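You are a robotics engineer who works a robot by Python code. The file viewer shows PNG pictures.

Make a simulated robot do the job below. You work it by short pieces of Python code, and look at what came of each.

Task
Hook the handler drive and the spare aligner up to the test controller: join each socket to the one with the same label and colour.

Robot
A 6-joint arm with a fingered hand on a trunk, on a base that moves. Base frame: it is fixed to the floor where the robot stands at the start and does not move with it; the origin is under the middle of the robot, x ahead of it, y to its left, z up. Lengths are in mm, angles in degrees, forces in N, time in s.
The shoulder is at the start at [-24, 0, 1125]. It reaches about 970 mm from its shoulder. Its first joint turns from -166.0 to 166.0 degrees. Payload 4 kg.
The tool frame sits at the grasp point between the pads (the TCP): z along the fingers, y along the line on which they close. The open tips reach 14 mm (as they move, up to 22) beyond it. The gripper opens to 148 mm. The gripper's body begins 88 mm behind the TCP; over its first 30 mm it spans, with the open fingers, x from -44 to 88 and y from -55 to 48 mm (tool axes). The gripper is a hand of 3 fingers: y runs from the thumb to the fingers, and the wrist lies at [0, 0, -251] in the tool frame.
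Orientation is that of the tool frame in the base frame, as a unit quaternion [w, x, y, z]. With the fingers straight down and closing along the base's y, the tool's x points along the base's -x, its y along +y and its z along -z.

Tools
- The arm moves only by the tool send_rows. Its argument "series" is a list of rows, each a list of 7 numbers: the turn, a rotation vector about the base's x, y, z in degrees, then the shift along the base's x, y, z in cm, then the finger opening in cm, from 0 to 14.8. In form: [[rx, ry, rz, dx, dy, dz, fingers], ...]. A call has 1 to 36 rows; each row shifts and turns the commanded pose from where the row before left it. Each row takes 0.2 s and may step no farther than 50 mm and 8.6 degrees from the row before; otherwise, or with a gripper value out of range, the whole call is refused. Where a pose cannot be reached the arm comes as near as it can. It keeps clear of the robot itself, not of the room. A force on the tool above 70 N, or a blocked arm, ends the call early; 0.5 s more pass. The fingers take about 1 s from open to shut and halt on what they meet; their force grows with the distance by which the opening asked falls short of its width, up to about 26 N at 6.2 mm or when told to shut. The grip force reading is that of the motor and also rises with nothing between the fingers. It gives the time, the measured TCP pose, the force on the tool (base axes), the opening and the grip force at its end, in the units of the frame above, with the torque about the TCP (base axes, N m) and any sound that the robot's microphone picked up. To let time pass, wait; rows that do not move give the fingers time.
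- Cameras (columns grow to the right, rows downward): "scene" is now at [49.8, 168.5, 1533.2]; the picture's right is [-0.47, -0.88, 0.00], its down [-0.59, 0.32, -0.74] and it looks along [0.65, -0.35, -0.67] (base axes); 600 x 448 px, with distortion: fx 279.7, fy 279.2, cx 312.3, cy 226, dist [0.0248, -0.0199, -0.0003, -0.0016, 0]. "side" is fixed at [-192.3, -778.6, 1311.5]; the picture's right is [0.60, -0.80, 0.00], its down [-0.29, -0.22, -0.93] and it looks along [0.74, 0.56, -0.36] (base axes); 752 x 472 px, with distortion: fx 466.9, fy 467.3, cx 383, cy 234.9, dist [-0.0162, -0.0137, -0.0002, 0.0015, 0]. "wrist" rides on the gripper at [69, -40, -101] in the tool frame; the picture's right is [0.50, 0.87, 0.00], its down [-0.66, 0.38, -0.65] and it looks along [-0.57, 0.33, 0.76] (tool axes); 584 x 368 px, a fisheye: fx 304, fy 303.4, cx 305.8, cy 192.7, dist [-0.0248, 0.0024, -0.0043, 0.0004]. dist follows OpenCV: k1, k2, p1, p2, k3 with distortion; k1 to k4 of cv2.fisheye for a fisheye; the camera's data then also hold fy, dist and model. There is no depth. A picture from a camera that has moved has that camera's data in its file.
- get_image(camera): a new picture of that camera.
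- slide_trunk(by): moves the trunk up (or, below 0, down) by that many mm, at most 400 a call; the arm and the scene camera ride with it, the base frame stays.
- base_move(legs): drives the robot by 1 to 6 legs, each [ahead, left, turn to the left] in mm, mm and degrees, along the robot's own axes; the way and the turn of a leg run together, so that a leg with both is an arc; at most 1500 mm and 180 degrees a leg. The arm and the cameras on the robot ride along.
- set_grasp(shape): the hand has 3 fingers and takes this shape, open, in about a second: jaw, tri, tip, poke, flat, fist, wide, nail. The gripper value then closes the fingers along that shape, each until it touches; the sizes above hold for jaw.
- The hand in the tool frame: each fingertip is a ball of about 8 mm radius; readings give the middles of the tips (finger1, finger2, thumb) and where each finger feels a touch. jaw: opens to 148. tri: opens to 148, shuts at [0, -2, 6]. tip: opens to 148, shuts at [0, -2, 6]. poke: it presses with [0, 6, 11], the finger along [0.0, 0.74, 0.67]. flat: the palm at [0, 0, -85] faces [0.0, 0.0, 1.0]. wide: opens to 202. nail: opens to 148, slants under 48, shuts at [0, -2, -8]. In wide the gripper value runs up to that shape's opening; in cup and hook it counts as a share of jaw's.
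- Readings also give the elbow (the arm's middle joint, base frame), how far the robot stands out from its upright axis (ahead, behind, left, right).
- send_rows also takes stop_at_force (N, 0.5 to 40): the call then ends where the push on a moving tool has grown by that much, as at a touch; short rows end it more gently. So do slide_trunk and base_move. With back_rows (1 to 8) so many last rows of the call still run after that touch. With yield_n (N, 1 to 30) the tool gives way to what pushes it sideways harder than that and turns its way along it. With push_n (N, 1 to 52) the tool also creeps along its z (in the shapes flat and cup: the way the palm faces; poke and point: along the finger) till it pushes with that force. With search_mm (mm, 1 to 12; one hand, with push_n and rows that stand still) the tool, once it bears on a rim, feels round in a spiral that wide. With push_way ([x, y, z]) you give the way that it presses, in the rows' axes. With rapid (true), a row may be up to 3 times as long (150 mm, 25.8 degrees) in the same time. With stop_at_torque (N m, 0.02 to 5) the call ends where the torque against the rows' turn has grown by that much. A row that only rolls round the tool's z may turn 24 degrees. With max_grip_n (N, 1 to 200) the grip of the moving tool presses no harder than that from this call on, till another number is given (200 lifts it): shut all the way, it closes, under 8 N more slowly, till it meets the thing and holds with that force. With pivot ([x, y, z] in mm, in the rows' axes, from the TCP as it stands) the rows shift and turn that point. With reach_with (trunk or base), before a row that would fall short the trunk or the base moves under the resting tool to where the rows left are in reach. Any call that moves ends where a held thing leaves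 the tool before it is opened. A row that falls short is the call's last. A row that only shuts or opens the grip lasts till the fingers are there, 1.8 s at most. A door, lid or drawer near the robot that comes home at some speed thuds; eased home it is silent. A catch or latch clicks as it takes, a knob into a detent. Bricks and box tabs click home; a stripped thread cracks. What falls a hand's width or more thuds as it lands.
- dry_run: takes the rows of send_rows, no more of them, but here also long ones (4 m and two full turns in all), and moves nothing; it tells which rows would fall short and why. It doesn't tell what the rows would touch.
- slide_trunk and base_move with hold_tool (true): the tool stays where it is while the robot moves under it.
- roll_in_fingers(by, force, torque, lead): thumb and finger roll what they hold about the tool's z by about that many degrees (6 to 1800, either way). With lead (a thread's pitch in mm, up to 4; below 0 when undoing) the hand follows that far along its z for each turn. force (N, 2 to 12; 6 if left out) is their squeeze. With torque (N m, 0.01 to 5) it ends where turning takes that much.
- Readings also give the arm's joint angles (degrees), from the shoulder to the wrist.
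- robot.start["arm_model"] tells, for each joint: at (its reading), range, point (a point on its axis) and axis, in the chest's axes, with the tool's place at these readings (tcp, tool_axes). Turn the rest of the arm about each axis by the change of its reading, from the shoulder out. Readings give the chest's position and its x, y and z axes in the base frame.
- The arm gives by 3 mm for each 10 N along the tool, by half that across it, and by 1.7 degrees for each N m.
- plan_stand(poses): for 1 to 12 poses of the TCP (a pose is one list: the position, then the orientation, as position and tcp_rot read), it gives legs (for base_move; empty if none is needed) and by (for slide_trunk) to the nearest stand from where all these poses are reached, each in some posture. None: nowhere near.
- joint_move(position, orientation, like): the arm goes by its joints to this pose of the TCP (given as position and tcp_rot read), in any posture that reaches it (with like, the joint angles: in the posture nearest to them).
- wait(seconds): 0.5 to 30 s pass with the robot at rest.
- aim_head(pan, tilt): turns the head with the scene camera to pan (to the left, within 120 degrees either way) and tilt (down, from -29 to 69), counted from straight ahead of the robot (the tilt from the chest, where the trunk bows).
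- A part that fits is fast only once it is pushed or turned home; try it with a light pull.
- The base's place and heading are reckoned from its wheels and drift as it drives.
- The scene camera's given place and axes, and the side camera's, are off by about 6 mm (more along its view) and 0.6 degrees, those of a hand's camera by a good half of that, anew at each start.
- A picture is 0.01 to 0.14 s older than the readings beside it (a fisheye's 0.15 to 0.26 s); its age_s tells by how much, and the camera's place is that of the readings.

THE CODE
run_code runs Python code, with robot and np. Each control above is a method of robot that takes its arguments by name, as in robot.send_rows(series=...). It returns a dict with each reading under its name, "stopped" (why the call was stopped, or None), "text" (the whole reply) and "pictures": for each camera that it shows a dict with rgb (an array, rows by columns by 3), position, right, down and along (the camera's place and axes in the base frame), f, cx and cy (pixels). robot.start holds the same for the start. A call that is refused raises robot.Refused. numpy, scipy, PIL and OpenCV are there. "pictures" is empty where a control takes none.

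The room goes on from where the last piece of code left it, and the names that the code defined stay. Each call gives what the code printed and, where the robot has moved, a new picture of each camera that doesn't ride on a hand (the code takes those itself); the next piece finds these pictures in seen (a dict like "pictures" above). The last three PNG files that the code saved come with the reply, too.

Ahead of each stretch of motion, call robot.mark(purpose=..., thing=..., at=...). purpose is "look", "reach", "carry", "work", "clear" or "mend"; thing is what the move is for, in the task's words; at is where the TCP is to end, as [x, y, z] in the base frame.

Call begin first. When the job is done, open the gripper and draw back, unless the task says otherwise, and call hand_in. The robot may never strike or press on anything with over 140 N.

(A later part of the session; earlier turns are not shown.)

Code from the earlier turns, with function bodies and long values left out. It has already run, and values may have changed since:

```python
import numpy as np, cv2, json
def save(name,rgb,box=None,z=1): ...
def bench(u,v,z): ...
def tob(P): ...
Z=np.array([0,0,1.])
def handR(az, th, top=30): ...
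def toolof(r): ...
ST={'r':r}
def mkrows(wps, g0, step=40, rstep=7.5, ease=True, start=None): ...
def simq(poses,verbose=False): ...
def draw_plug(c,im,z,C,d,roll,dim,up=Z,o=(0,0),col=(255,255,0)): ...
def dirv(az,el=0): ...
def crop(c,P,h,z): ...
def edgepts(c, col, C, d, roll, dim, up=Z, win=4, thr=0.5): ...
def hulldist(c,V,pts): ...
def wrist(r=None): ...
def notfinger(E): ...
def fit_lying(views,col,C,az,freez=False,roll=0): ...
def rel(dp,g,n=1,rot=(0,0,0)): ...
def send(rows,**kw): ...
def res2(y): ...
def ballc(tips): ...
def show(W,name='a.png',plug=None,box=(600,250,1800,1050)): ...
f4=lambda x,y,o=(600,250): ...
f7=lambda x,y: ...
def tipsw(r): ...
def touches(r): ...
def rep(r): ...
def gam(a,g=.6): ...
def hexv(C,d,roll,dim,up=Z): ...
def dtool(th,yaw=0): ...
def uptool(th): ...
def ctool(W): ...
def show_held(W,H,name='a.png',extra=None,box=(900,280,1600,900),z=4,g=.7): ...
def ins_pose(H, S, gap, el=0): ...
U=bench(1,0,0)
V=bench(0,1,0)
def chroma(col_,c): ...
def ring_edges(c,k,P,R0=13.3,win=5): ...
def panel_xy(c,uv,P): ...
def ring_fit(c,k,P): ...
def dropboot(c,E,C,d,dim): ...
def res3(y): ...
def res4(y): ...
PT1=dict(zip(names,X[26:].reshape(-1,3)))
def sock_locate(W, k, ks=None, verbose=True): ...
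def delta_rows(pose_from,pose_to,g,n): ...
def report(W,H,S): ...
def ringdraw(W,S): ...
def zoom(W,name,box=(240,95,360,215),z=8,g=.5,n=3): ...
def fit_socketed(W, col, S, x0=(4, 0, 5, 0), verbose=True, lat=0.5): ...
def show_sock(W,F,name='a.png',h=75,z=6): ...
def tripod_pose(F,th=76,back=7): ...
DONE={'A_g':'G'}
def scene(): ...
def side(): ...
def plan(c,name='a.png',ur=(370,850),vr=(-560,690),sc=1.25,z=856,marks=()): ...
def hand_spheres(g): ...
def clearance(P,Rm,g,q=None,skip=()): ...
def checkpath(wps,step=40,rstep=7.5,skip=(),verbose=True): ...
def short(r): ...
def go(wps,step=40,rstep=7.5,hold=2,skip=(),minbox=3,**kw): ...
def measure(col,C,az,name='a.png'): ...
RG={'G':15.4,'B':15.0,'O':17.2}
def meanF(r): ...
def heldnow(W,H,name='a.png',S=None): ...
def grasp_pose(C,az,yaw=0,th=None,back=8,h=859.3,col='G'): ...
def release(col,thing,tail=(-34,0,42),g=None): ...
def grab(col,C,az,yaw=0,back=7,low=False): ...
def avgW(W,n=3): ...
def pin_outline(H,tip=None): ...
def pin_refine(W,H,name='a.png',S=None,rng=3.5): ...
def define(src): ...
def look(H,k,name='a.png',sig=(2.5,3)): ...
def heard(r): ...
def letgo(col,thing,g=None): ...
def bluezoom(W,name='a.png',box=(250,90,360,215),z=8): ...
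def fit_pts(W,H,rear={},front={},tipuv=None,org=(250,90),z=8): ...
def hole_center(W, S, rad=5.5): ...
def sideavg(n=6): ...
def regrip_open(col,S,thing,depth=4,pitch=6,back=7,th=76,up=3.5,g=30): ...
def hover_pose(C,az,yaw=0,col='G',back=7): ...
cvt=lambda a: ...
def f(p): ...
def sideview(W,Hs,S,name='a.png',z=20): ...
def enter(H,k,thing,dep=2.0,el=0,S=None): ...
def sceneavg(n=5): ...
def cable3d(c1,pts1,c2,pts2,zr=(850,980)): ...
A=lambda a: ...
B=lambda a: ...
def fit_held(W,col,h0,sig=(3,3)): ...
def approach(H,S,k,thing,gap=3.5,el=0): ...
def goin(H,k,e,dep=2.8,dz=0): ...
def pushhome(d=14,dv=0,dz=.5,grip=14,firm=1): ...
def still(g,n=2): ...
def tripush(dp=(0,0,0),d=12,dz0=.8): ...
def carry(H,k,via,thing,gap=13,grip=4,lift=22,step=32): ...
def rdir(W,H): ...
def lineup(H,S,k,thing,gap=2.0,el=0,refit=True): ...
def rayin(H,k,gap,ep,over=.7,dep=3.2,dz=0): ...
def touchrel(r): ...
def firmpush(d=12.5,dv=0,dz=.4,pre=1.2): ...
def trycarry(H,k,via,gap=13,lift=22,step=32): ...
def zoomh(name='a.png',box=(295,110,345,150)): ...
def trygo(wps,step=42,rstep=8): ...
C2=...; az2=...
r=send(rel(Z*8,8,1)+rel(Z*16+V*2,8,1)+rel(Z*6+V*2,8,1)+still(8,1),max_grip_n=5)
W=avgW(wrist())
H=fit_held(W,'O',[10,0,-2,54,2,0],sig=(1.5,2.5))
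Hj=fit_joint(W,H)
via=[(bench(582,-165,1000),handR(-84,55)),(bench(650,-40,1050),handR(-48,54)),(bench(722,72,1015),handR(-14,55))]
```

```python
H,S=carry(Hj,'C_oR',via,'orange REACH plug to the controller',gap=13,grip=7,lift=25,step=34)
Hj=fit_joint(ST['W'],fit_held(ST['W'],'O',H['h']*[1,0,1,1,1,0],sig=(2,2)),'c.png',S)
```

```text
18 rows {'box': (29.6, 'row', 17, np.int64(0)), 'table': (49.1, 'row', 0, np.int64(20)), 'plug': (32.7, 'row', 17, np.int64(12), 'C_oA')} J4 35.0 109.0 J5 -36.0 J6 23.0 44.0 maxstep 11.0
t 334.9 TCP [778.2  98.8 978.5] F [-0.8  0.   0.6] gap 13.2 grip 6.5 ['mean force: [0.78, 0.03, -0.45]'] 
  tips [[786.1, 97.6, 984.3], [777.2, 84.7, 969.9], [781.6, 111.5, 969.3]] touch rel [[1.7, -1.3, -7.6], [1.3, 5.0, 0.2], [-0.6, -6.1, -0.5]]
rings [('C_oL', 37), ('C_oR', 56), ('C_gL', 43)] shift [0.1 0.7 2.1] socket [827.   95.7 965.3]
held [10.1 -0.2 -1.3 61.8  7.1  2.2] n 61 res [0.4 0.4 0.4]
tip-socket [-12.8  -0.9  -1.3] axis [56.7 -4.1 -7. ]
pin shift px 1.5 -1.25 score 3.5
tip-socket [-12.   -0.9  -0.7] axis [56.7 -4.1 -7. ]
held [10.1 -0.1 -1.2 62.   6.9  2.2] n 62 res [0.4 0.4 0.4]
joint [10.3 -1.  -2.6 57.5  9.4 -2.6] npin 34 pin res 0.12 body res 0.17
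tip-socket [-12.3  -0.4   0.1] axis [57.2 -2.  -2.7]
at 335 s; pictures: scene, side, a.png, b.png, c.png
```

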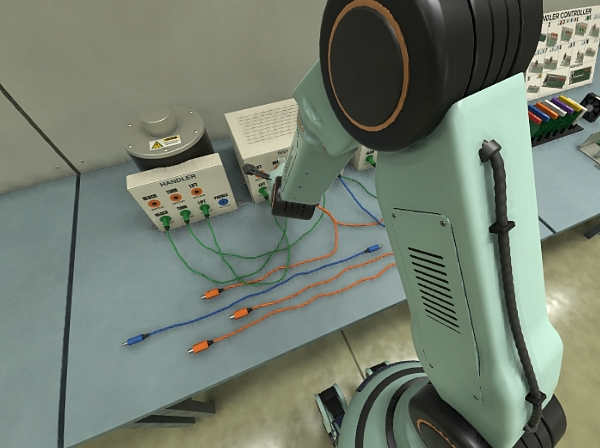

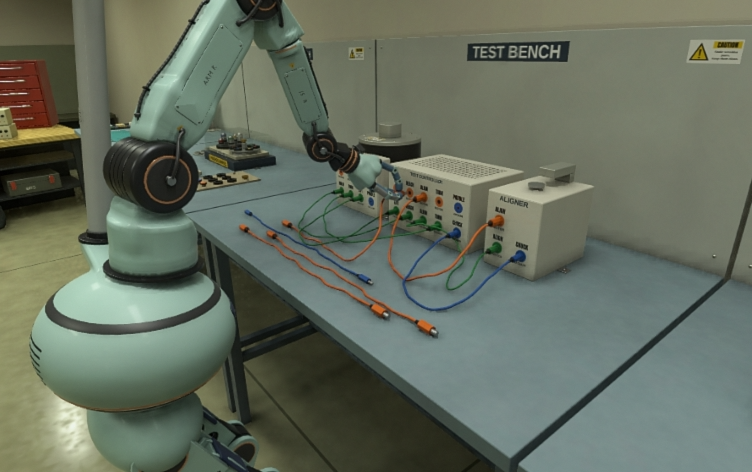

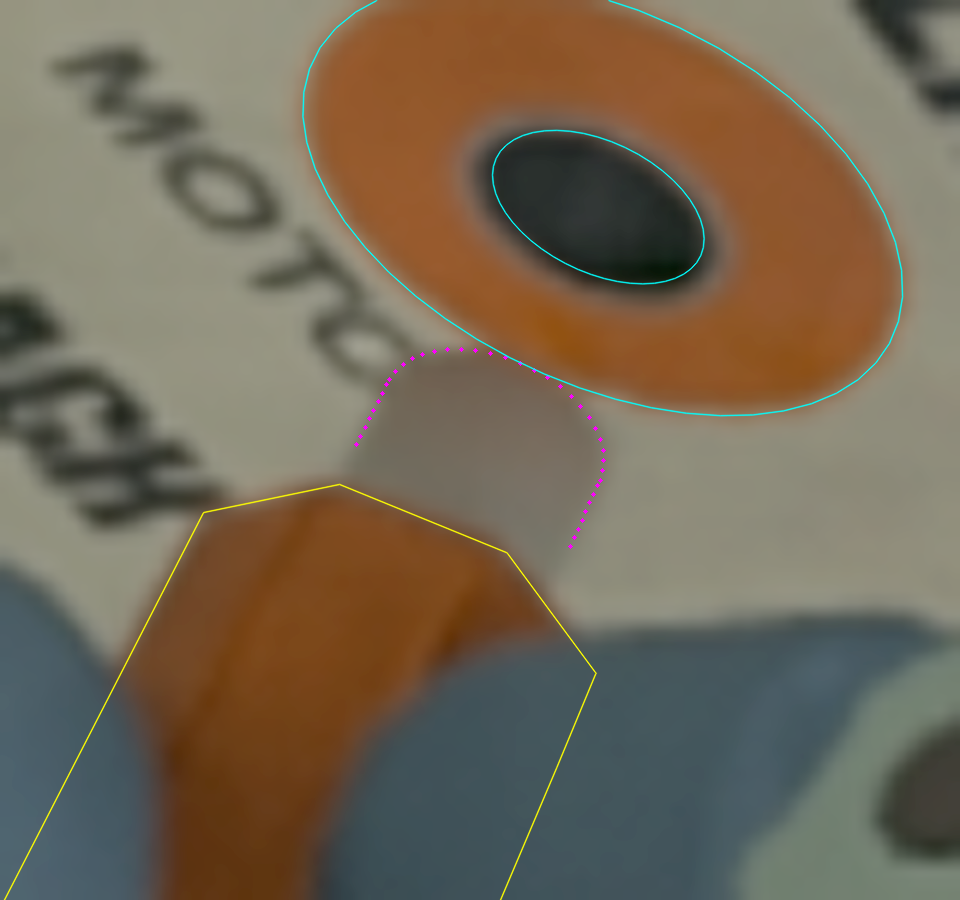

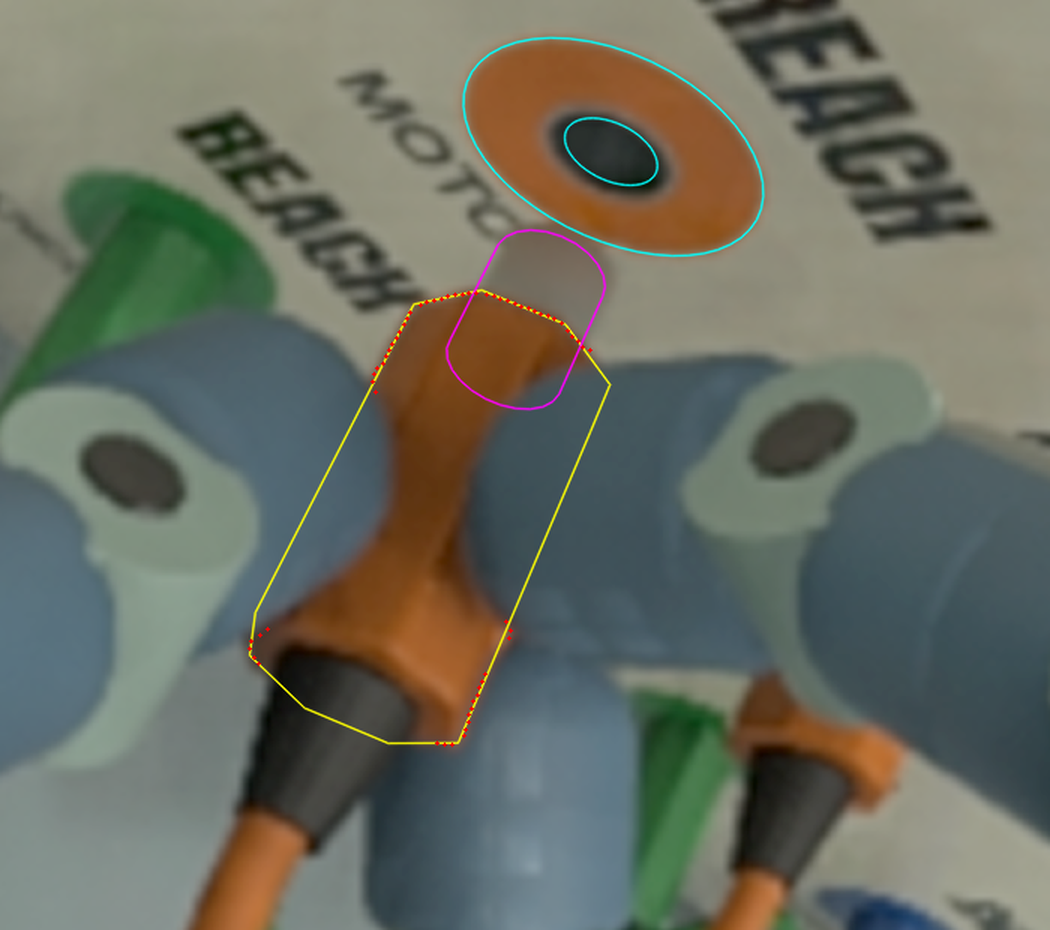

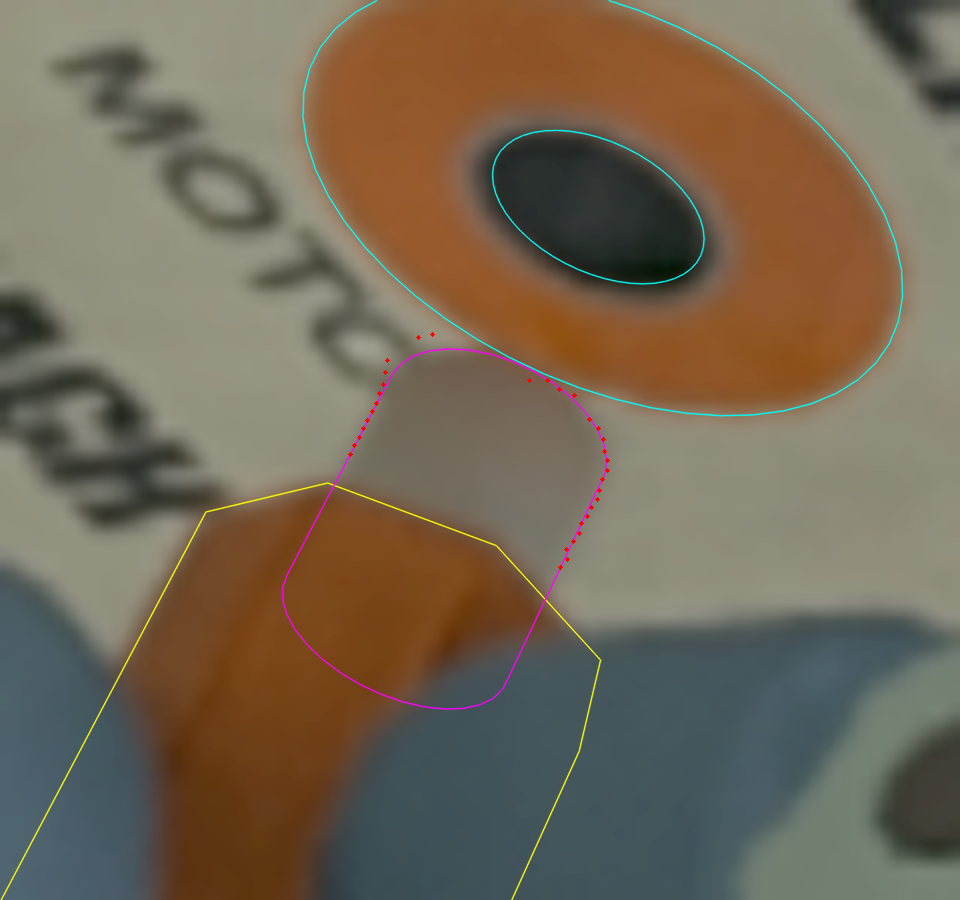

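```python
define('''
def approach2(H,S,k,thing,gap=4,el=1):
    col=H['col']; g=GSHUT[col]; W=ST['W']
    robot.mark(purpose='work',thing=thing,at=[float(a) for a in ins_pose(H,S,-DIM[col][2])[0]])
    r=send(delta_rows(W['pose'],ins_pose(H,S+BI[col],gap,el),g,2)+still(g,2)); rep(r)
    W=avgW(wrist()); S=sock_locate(W,k); ST.update(W=W,S=S); H0=dict(H); H=pin_refine(W,H0,'a.png',S=S,rng=2.5); report(W,H0,S); report(W,H,S)
    p_,R_=W['pose']; e=tob(p_+R_@H['tip']-S-BI[col]); print('err',e); c_=proj(W,S)[0].astype(int); zoomh('b.png',(c_[0]-28,c_[1]-16,c_[0]+22,c_[1]+24)); return H,S,e
''')
H,S,e=approach2(Hj,S,'C_oR','orange REACH plug into the controller',gap=4,el=1)
```

```text
t 335.8 TCP [783.8  99.2 975.4] F [-0.2 -0.4  0. ] gap 12.1 grip 6.8 ['mean force: [0.21, -0.03, -0.25]'] 
  tips [[791.5, 98.7, 980.8], [783.7, 85.0, 966.9], [787.4, 112.0, 966.3]] touch rel [[1.1, -0.6, -6.7], [-0.4, 5.8, 0.5], [-0.3, -5.4, -0.6]]
rings [('C_oL', 44), ('C_oR', 51), ('C_gL', 39), ('C_oT', 23)] shift [-1.  1.  1.] socket [825.8  96.  964.1]
pin shift px 0.25 -0.75 score 1.52
tip-socket [-3.6  1.1 -0.2] axis [57.3 -0.1  0.9]
tip-socket [-3.3  1.3 -0.1] axis [57.3 -0.1  0.9]
err [-2.8  0.8 -0.7]
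at 336 s; pictures: scene, side, a.png, b.png
```

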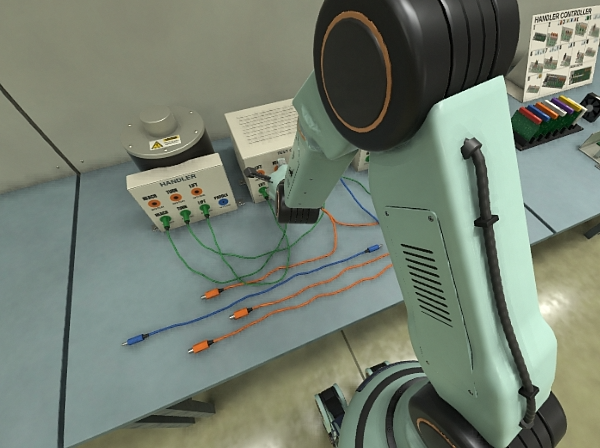

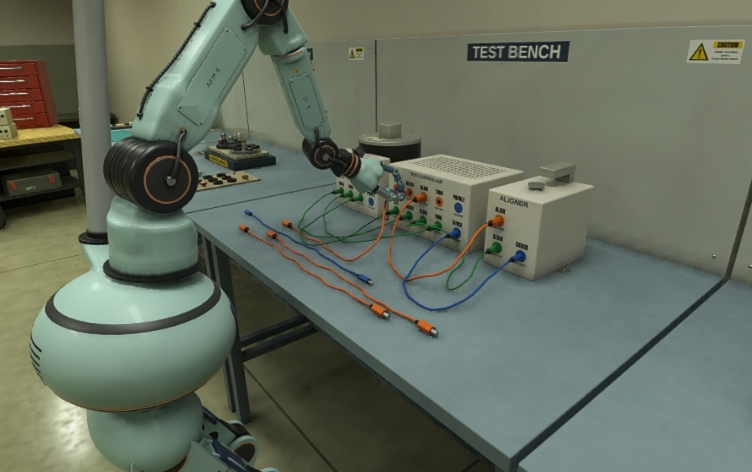

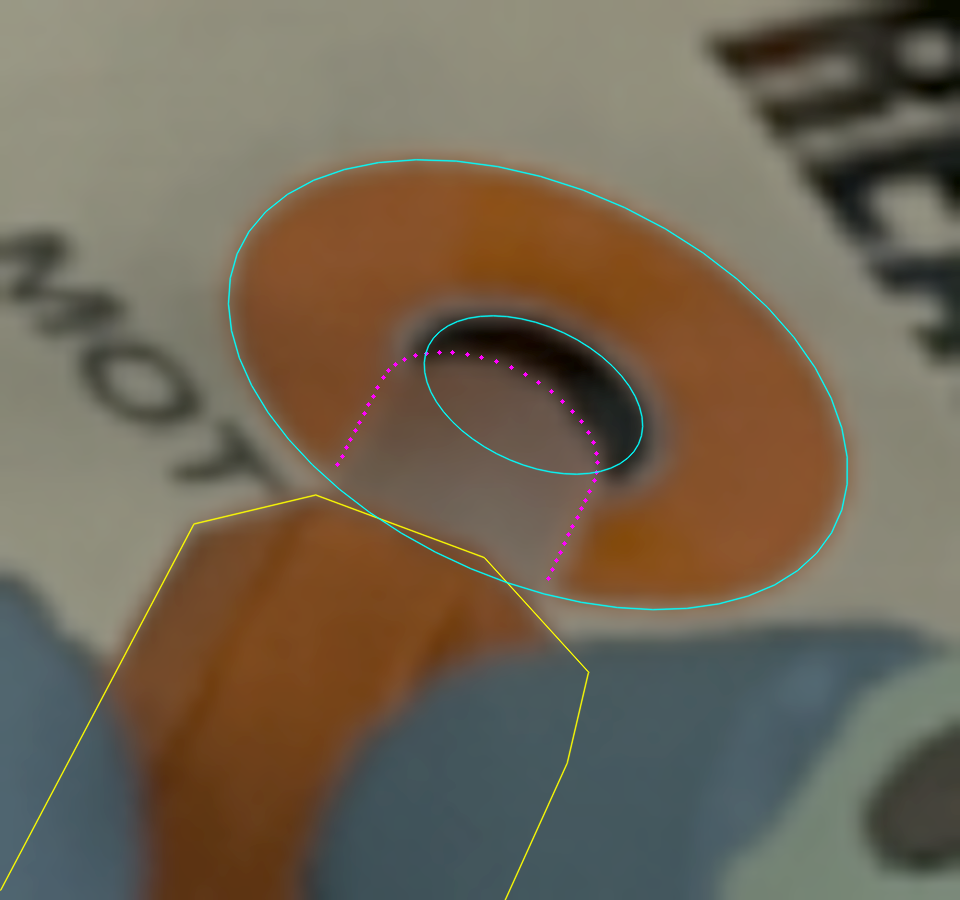

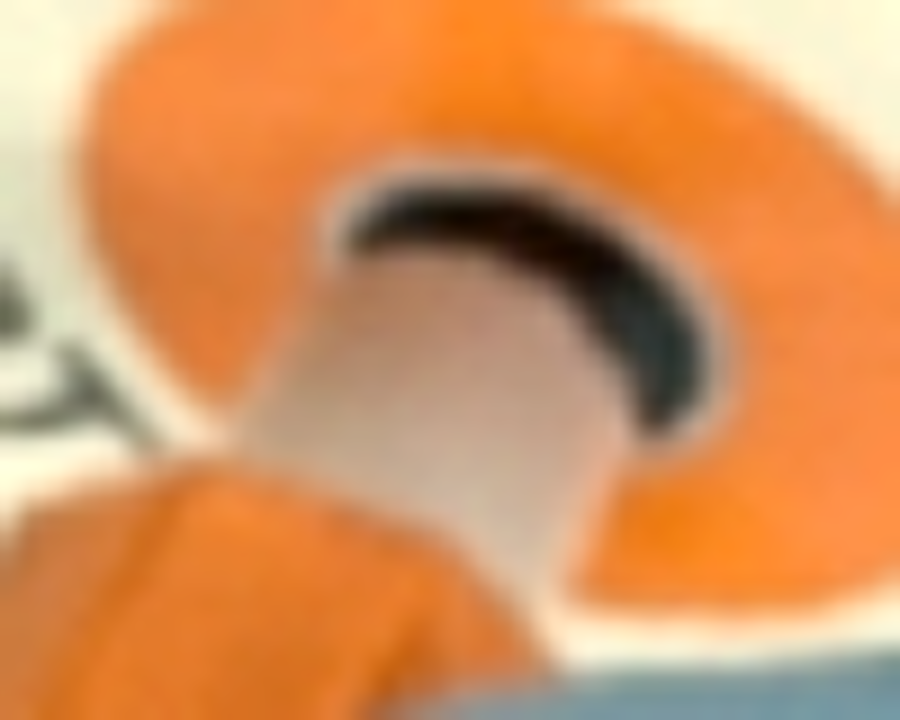

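```python
H,S=slidein(H,'C_oR',(-3.0,.7,-.5),pre=1.0,over=1.0,dep=3.6)
overlay(ST['W'],'O',S,[(2.5,0,0)],'c.png')
```

```text
t 337.8 TCP [790.1  96.7 974.3] F [-2.5 -0.5  0. ] gap 12.0 grip 6.8 ['mean force: [-1.52, 0.29, 0.2]'] 
  tips [[797.8, 96.1, 979.7], [790.1, 82.5, 965.8], [794.2, 109.7, 964.3]] touch rel [[1.0, -1.2, -6.8], [0.7, 5.7, -0.3], [0.1, -5.6, 1.1]]
F [-1.5 -0.1  0.2] ray [ 1.  -0.8 -1.1]
rings [('C_oL', 46), ('C_oR', 38), ('C_gL', 38), ('C_oT', 27)] shift [-0.8  0.3  1.5] socket [826.   95.3 964.7]
held [ 9.8 -0.1 -1.  60.7  6.9 -1.1] n 49 res [0.4 0.4 0.4]
tip-socket [ 1.6 -1.  -1.6] axis [57.2 -2.5 -2.3]
pin shift px 0.5 -0.25 score 1.33
tip-socket [ 1.8 -1.  -1.4] axis [57.2 -2.5 -2.3]
at 338 s; pictures: scene, side, b.png, a.png, c.png
```

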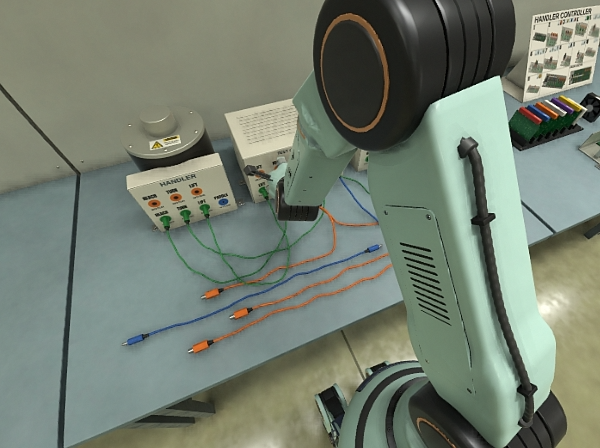

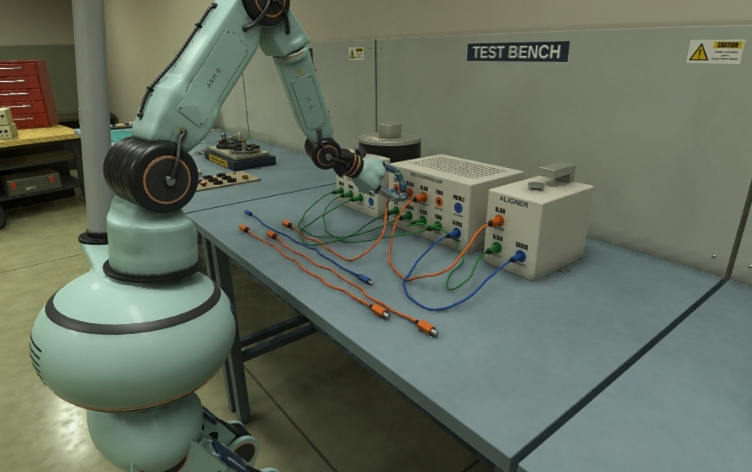

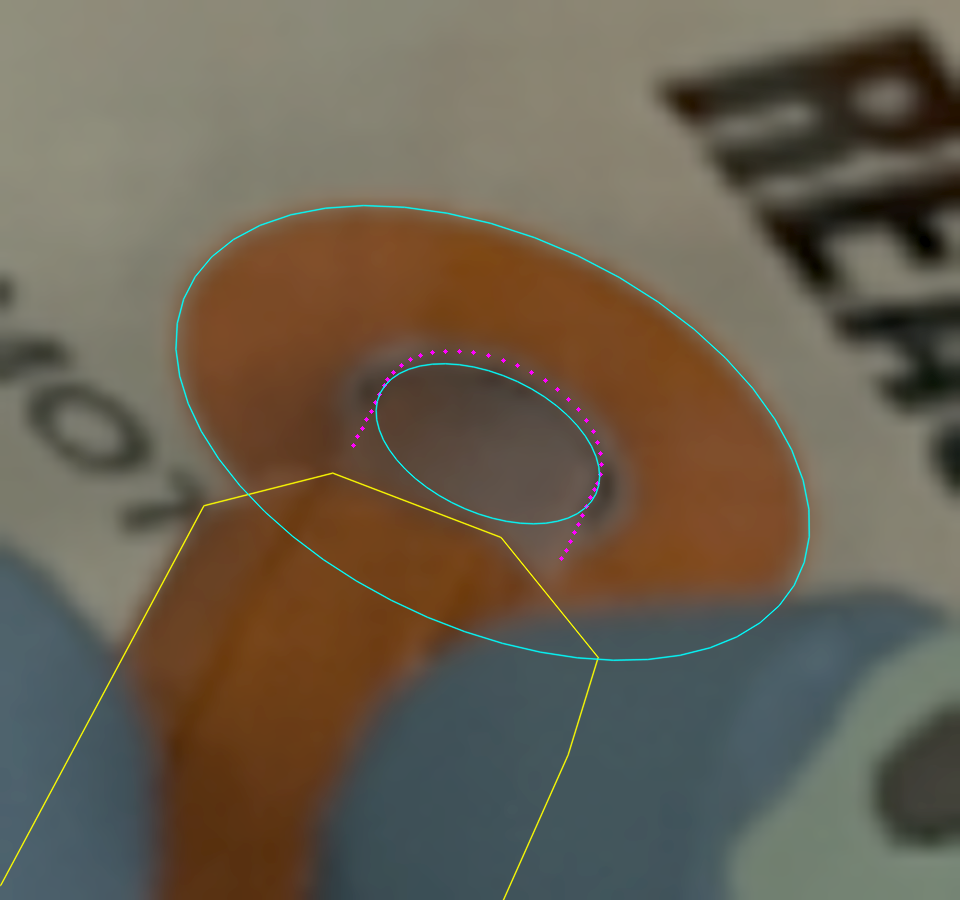

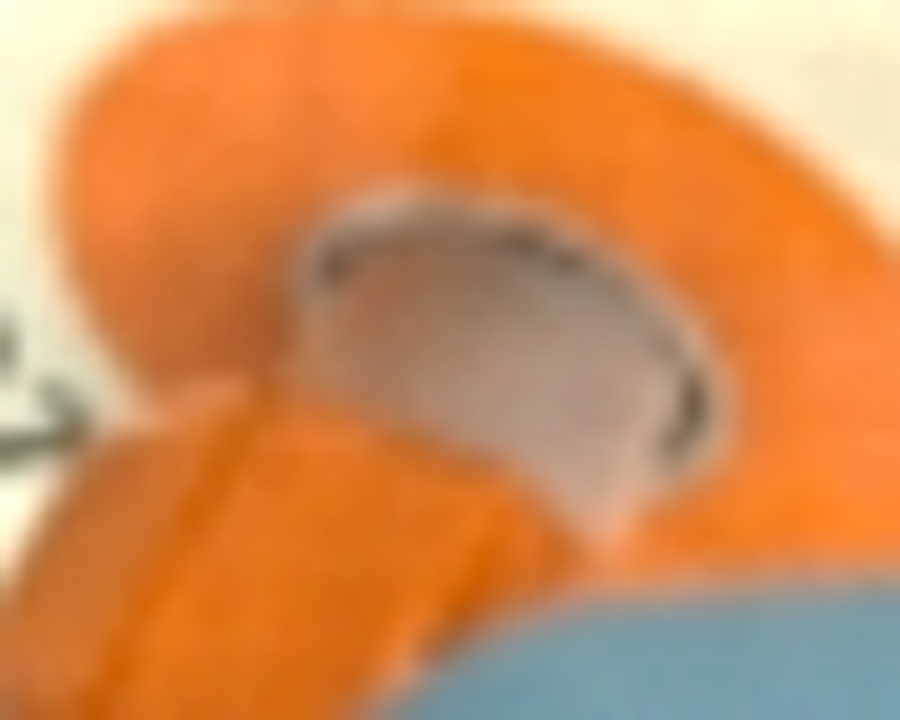

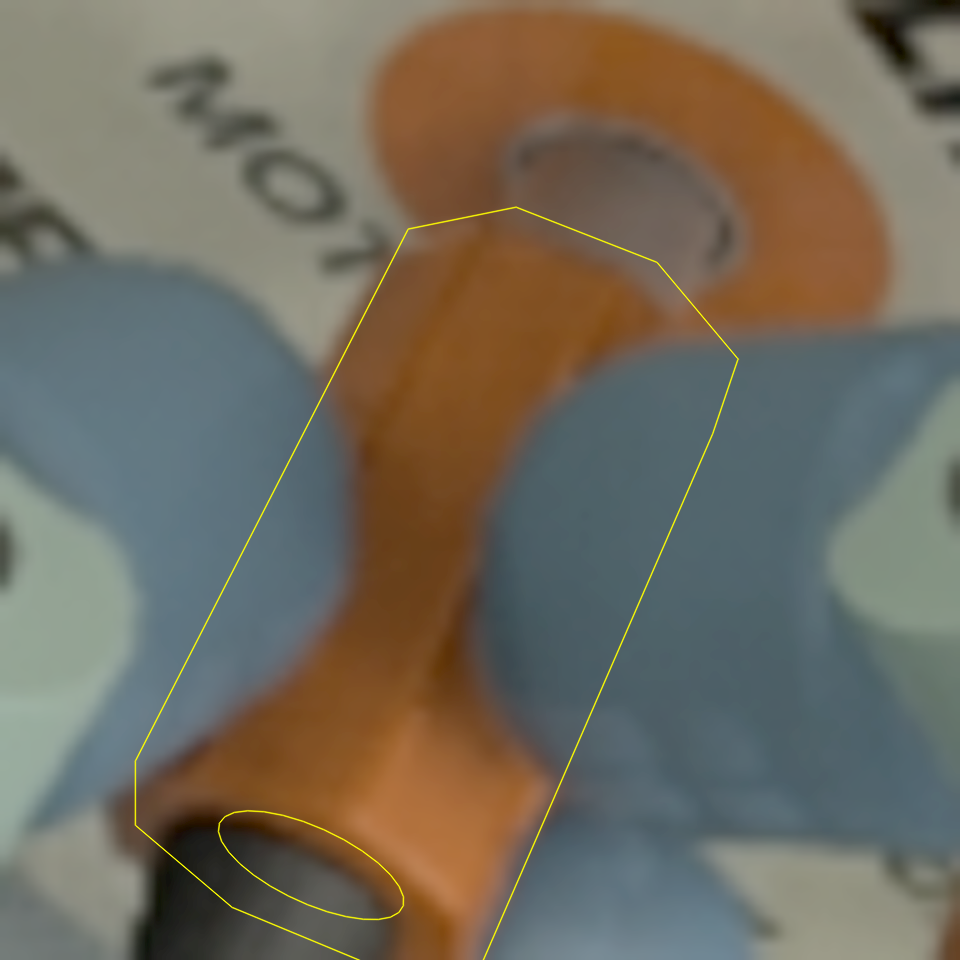

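```python
r=pushhome(15.5,0,0.2,firm=0)
```

```text
t 340.0 TCP [801.8  96.8 975.1] F [-11.    1.3   1.8] gap 13.7 grip 13.9 ['mean force: [-10.9, 3.96, 0.77]', 'heard: snap'] 
  tips [[807.0, 96.6, 980.3], [801.7, 82.6, 966.6], [804.8, 109.4, 965.5]] touch rel [[5.1, -3.2, -6.5], [-0.0, 5.5, -0.3], [-0.5, -5.1, 0.7]]
F [-11.5   1.2   0.8]
at 340 s; pictures: scene, side, b.png
```

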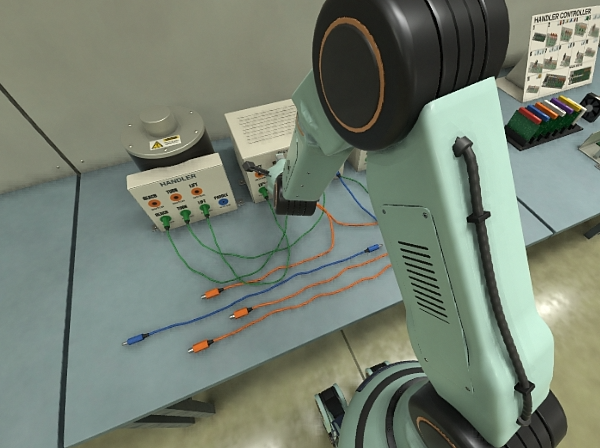

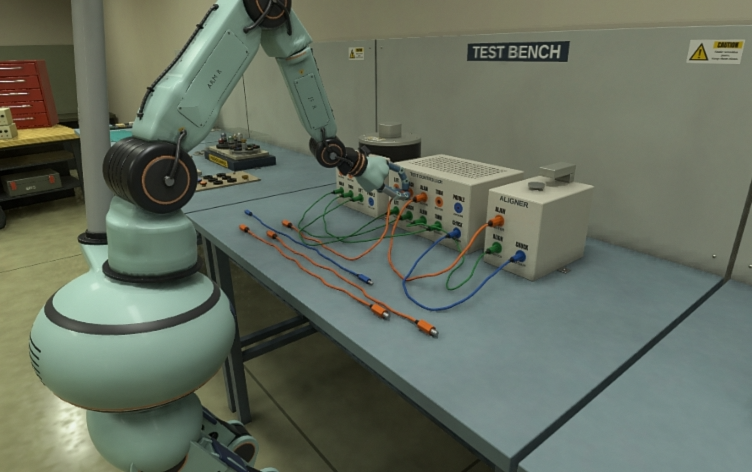

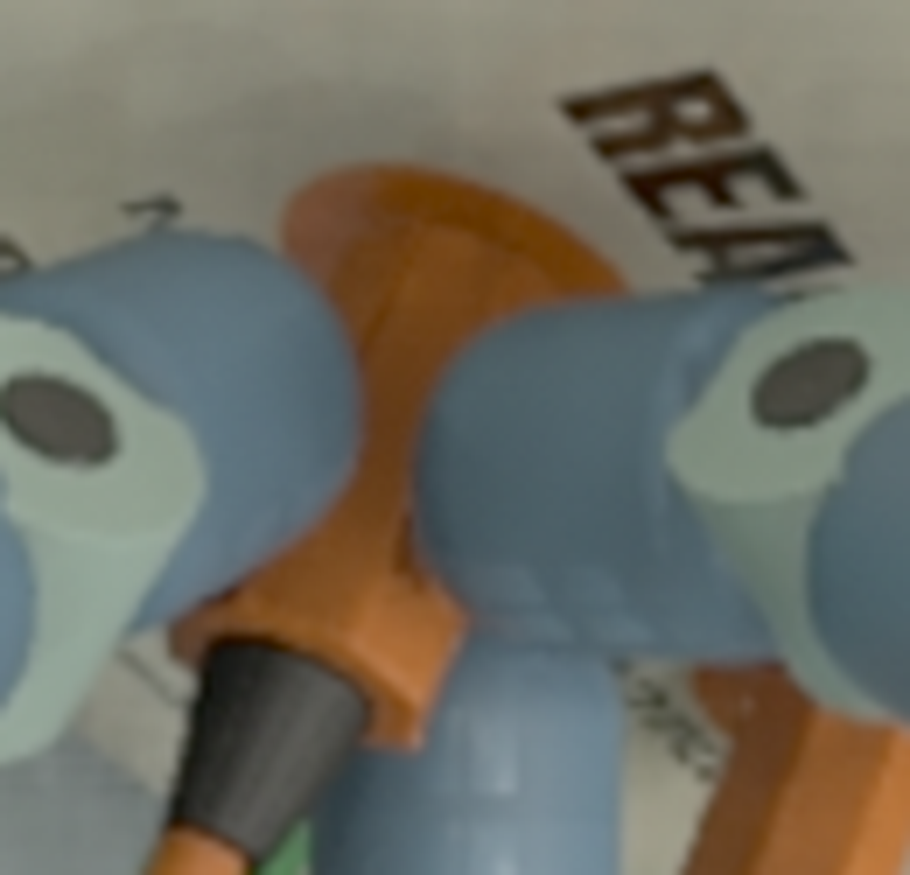

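```python
DONE['C_oR']='O'
c=sceneavg(); plan(c,'b.png')
p,res,n=fit_lying([c],'O',bench(587,359,858.8),90); print(tob(p[:3]),p[3],res,n); C,az=p[:3],p[3]
ph,Rh=hover_pose(C,az,0,'O',back=7.5); g=32
wps=[(bench(752,105,998),handR(0,56),g),(bench(690,190,1000),handR(42,55),g),(bench(600,298,935),handR(84,55),g),(ph,Rh,g)]
p0,R0=toolof(ST['r']); rows,poses=mkrows(wps,28,42,8,start=(p0-U*22,R0)); ok=simq(poses); print(ok)
if ok and np.linalg.norm(tob(C)[:2]-[587,358])<8:
    r=letgo('O','orange REACH plug at the controller'); rep(r)
    robot.mark(purpose='reach',thing='left plug of the orange REACH lead',at=[float(a) for a in grasp_pose(C,az,0,back=7.5,col='O')[0]])
    if trygo(wps):
        r=go(wps,step=42,rstep=8); C2,az2=measure('O',C,az); az2=(az2+180)%360-180
        footprint(ST['W'],'O',C2,az2,0,name='c.png',back=7.5)
```

```text
[587.2 356.9 858.8] 91.94947387553302 0.2386152989201662 [25]
True
t 341.3 TCP [784.1  98.3 974.6] F [ 0.2 -0.   0.2] gap 33.4 grip 0.1 [] 
  tips [[800.1, 95.7, 990.0], [779.6, 78.2, 960.0], [786.9, 120.3, 960.7]] touch rel [None, None, None]
True every row is in reach
fingertips at the last pose, as now be
15 rows {'box': (30.3, 'row', 0, np.int64(0)), 'table': (14.3, 'row', 14, np.int64(10)), 'plug': (12.5, 'row', 0, np.int64(10), 'C_oR')} J4 -93.0 22.0 J5 -35.0 J6 50.0 84.0 maxstep 15.0
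t 344.8 TCP [587.1 330.7 888.7] F [0.1 0.8 0.2] gap 31.9 grip 0.1 ['mean force: [0.82, 0.32, -0.16]'] 
plug [585.9 357.1 858.8] 89.2 moved [-1.3  0.2 -0. ] n 102 res 0.45
at 345 s; pictures: scene, side, b.png, a.png, c.png
```

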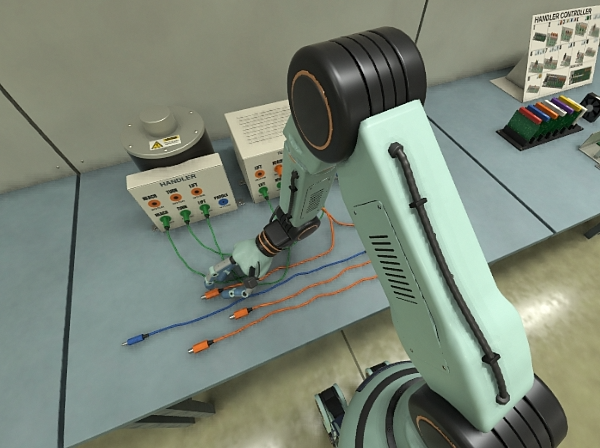

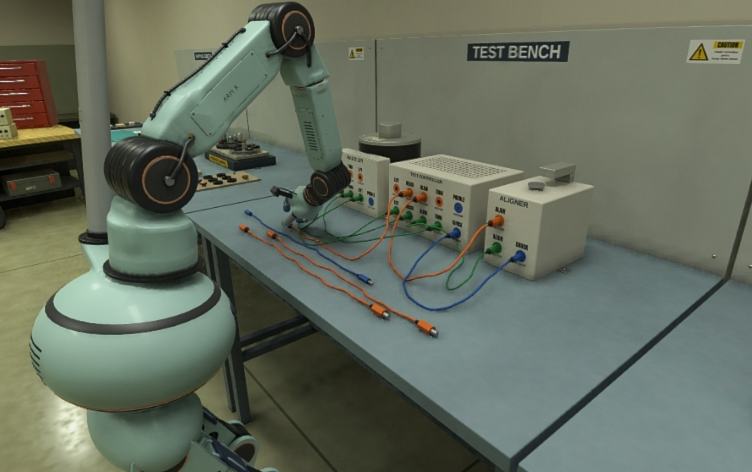

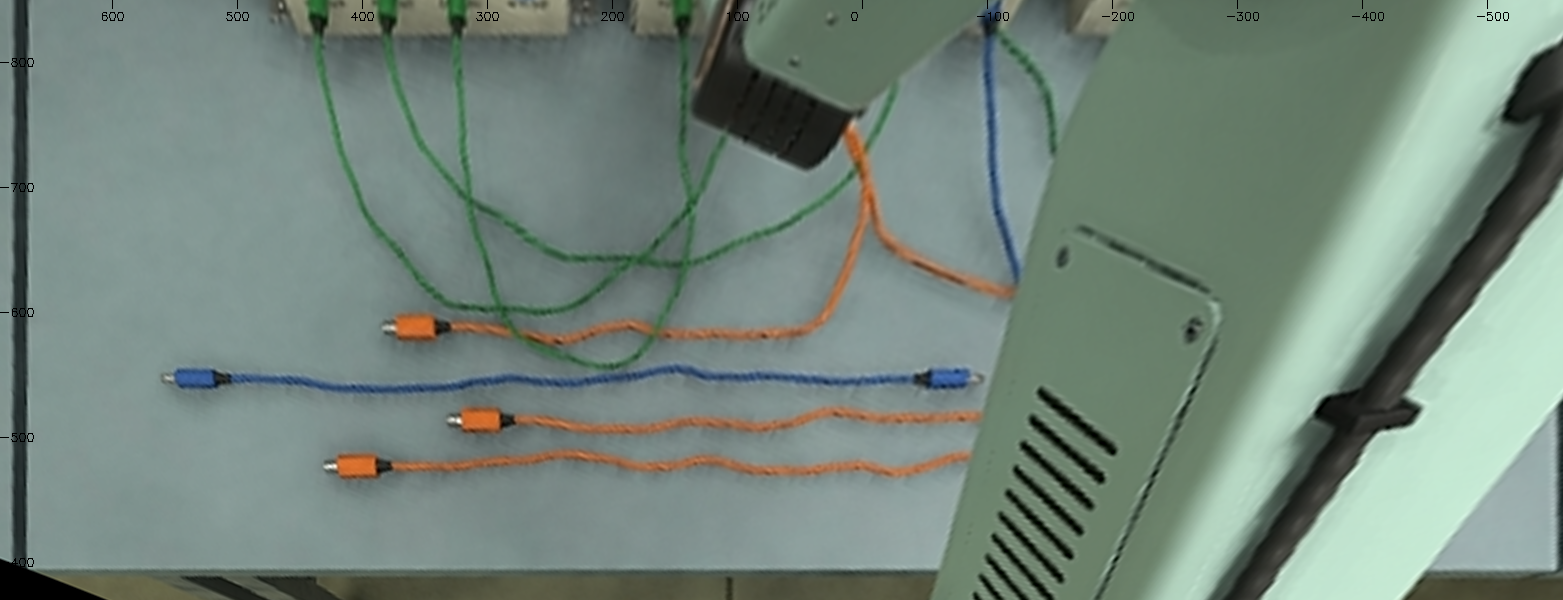

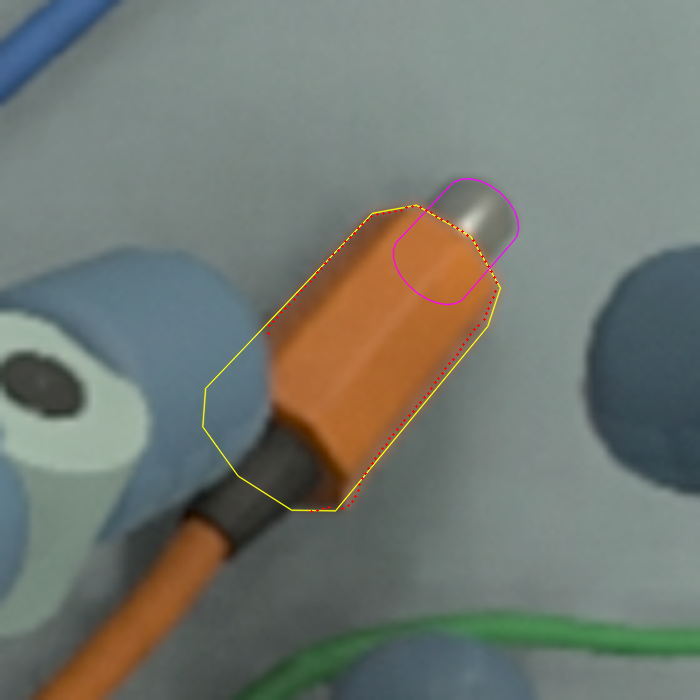

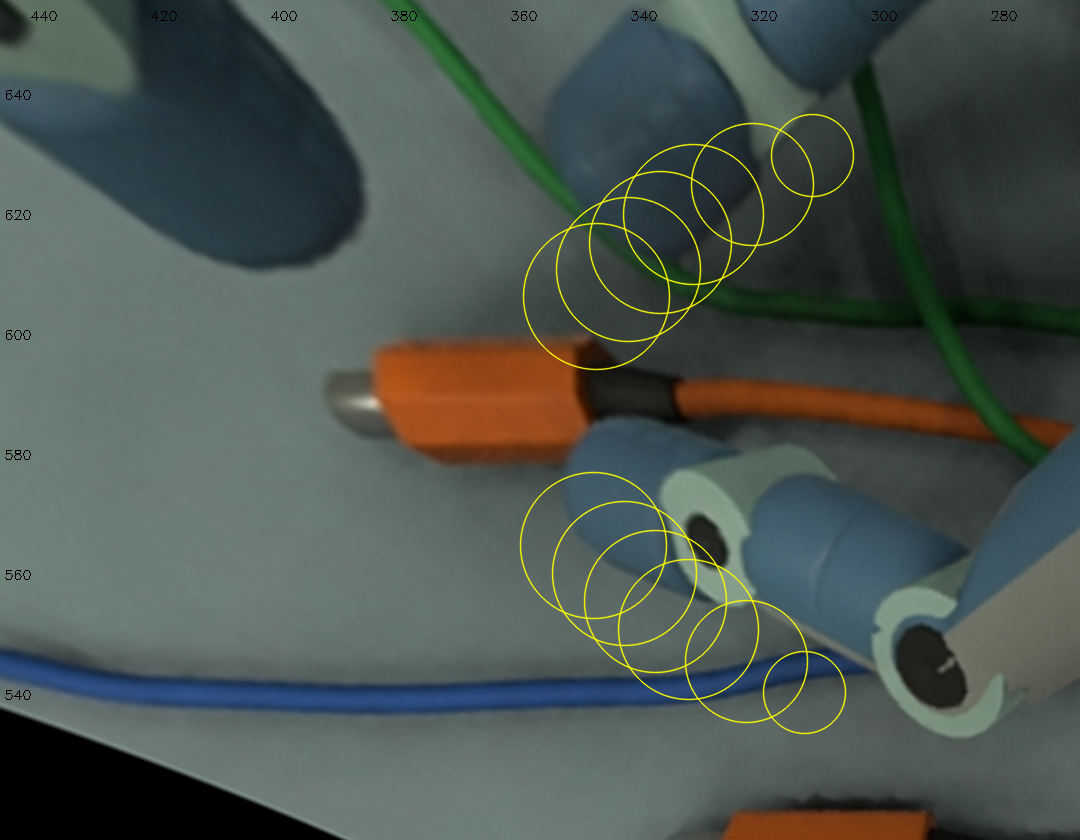

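```python
H=grab2('O',C2,az2,29,back=7.5,pre=3.5,th=49,grip=4)
```

```text
t 346.5 TCP [585.3 351.4 870.5] F [0.2 1.  5.2] gap 28.7 grip 0.0 ['mean force: [-0.51, 0.45, 4.68]'] 
  tips [[585.5, 370.7, 883.1], [603.9, 348.6, 857.7], [567.6, 348.6, 859.8]] touch rel [None, None, [0.0, 2.7, -11.1]]
rise 2.0 dz -0.0
t 347.8 TCP [585.9 350.9 869.5] F [-1.1 -0.1  0.8] gap 12.4 grip 2.8 ['mean force: [-0.93, 0.15, 2.36]'] 
  tips [[586.6, 361.8, 876.2], [602.5, 351.4, 860.2], [573.5, 350.6, 860.3]] touch rel [None, [-5.6, 0.4, -0.6], [5.4, 0.3, -1.6]]
held [10.2 -0.  -1.2 51.6  0.5  1.8] n 63 res [0.4 0.5 0.5]
at 348 s; pictures: scene, side, a.png, c.png
```

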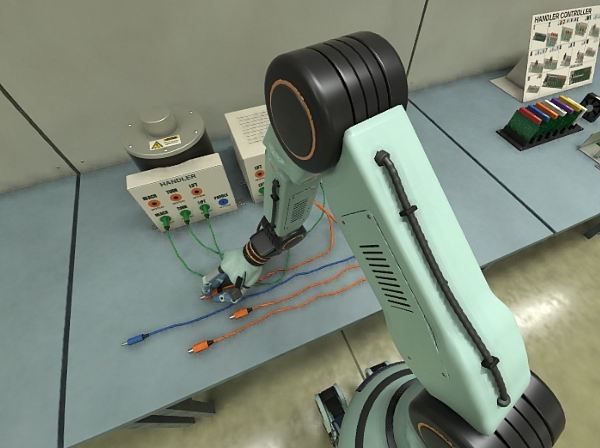

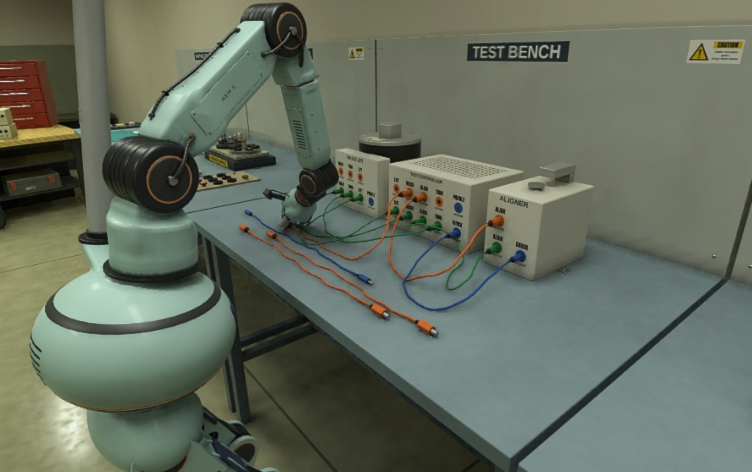

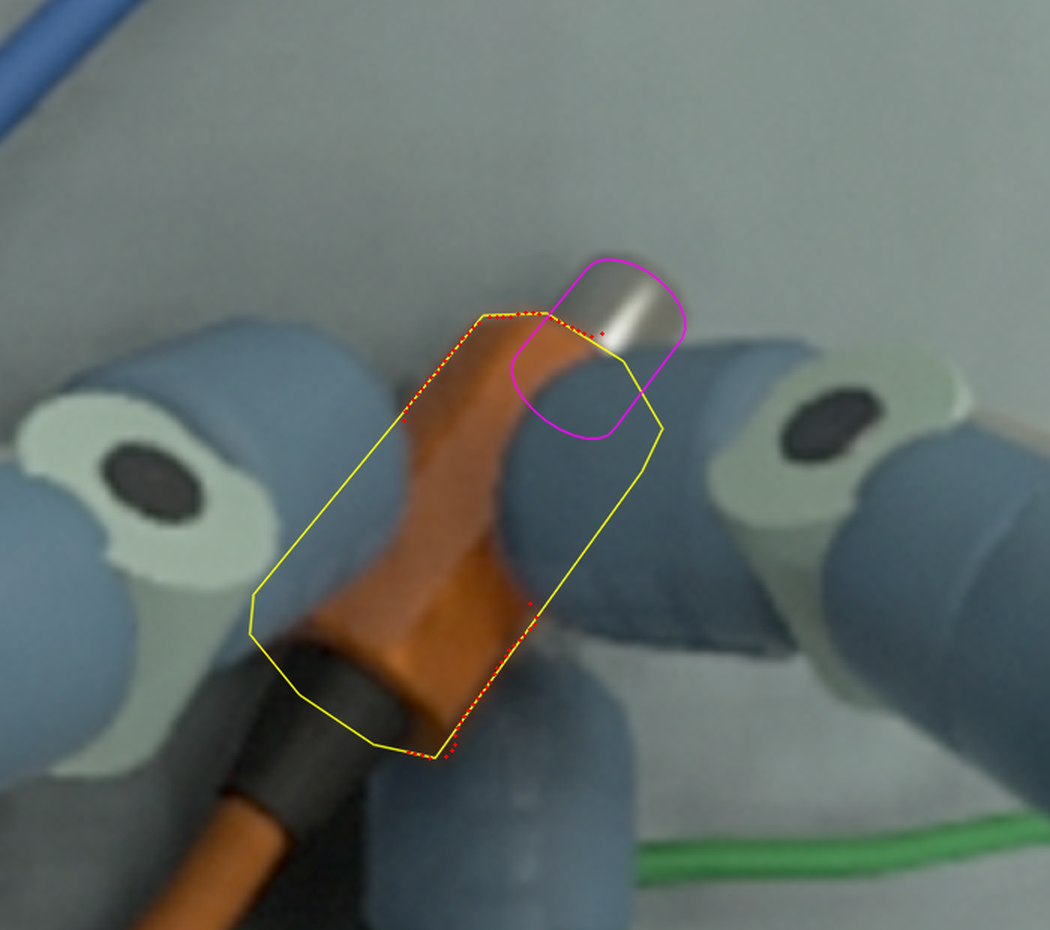

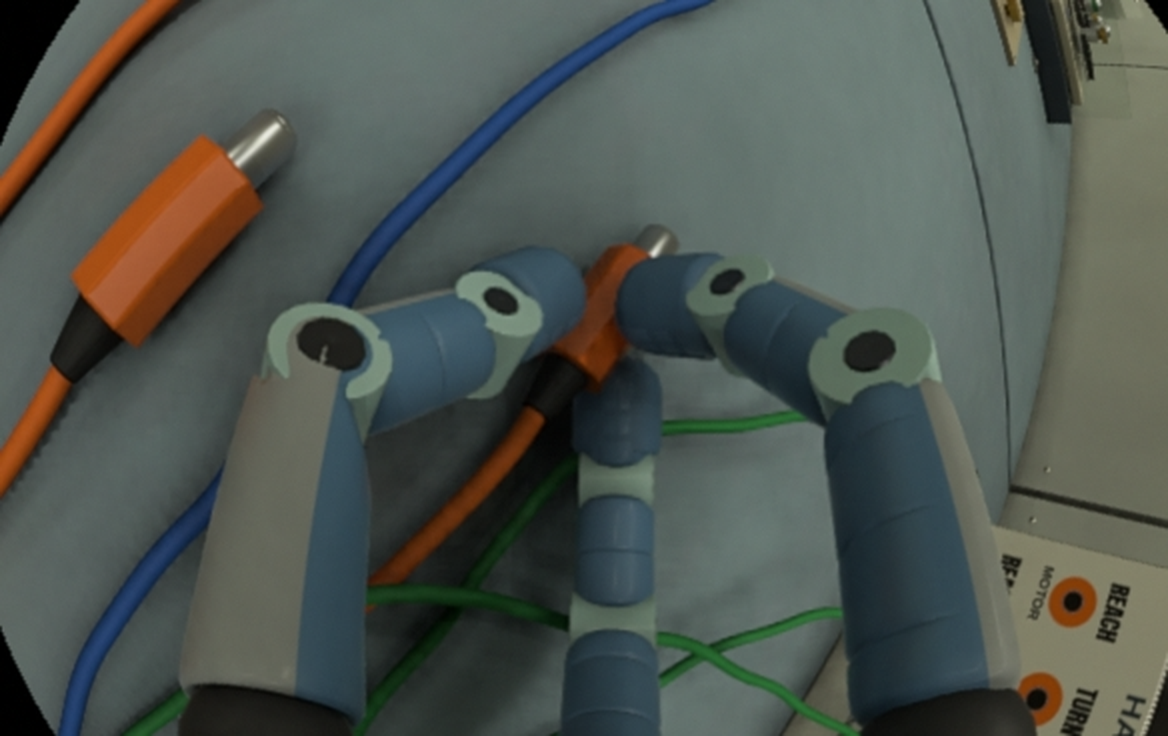

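```python
via=[(bench(600,402,897),handR(83,51)),(bench(660,445,950),handR(55,53)),(bench(728,432,988),handR(16,54))]
if trycarry(H,'H_oR',via,lift=14):
    H,S=carry(H,'H_oR',via,'orange REACH plug to the handler',gap=13,grip=7,lift=14,step=30)
    Hj=fit_joint(ST['W'],fit_held(ST['W'],'O',H['h']*[1,0,1,1,1,0],sig=(2,2)),'a.png',S)
```

```text
16 rows {'box': (28.5, 'row', 15, np.int64(0)), 'table': (16.4, 'row', 0, np.int64(10)), 'plug': (56.4, 'row', 15, np.int64(10), 'H_gR')} J4 -88.0 84.0 J5 -27.0 J6 3.0 80.0 maxstep 16.0
True every row is in reach
fingertips at the last pose, as now bent (base frame): [[866.0, 224.0, 982.0], [853.0, 210.0, 966.
16 rows {'box': (28.5, 'row', 15, np.int64(0)), 'table': (16.0, 'row', 0, np.int64(10)), 'plug': (56.4, 'row', 15, np.int64(10), 'H_gR')} J4 -88.0 84.0 J5 -27.0 J6 3.0 80.0 maxstep 17.0
t 351.5 TCP [777.2 424.5 973.9] F [ 0.3  0.4 -0.6] gap 11.9 grip 3.1 ['mean force: [0.4, 0.0, -0.31]'] 
  tips [[787.8, 423.9, 980.9], [778.4, 409.7, 964.6], [777.2, 436.9, 964.6]] touch rel [None, [0.1, 4.2, -0.2], [1.2, -5.0, 1.3]]
rings [('H_oR', 59), ('H_oL', 40), ('H_gR', 25)] shift [-0.5  0.1  0.6] socket [826.3 423.1 963.8]
held [10.3 -0.2 -0.2 54.9  0.6  3.3] n 59 res [0.4 0.4 0.4]
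tip-socket [-12.8  -0.3  -1.7] axis [57.2 -0.1 -3.7]
pin shift px 1.0 -1.5 score 2.66
tip-socket [-12.1   0.1  -1.3] axis [57.2 -0.1 -3.7]
held [10.3 -0.2  0.  55.8  0.5  5. ] n 57 res [0.4 0.4 0.4]
joint [10.7 -1.7 -2.4 48.4  4.6 -1.4] npin 37 pin res 0.22 body res 0.26
tip-socket [-12.3   0.8   0.2] axis [57.1  3.9  2.8]
at 352 s; pictures: scene, side, c.png, b.png, a.png
```

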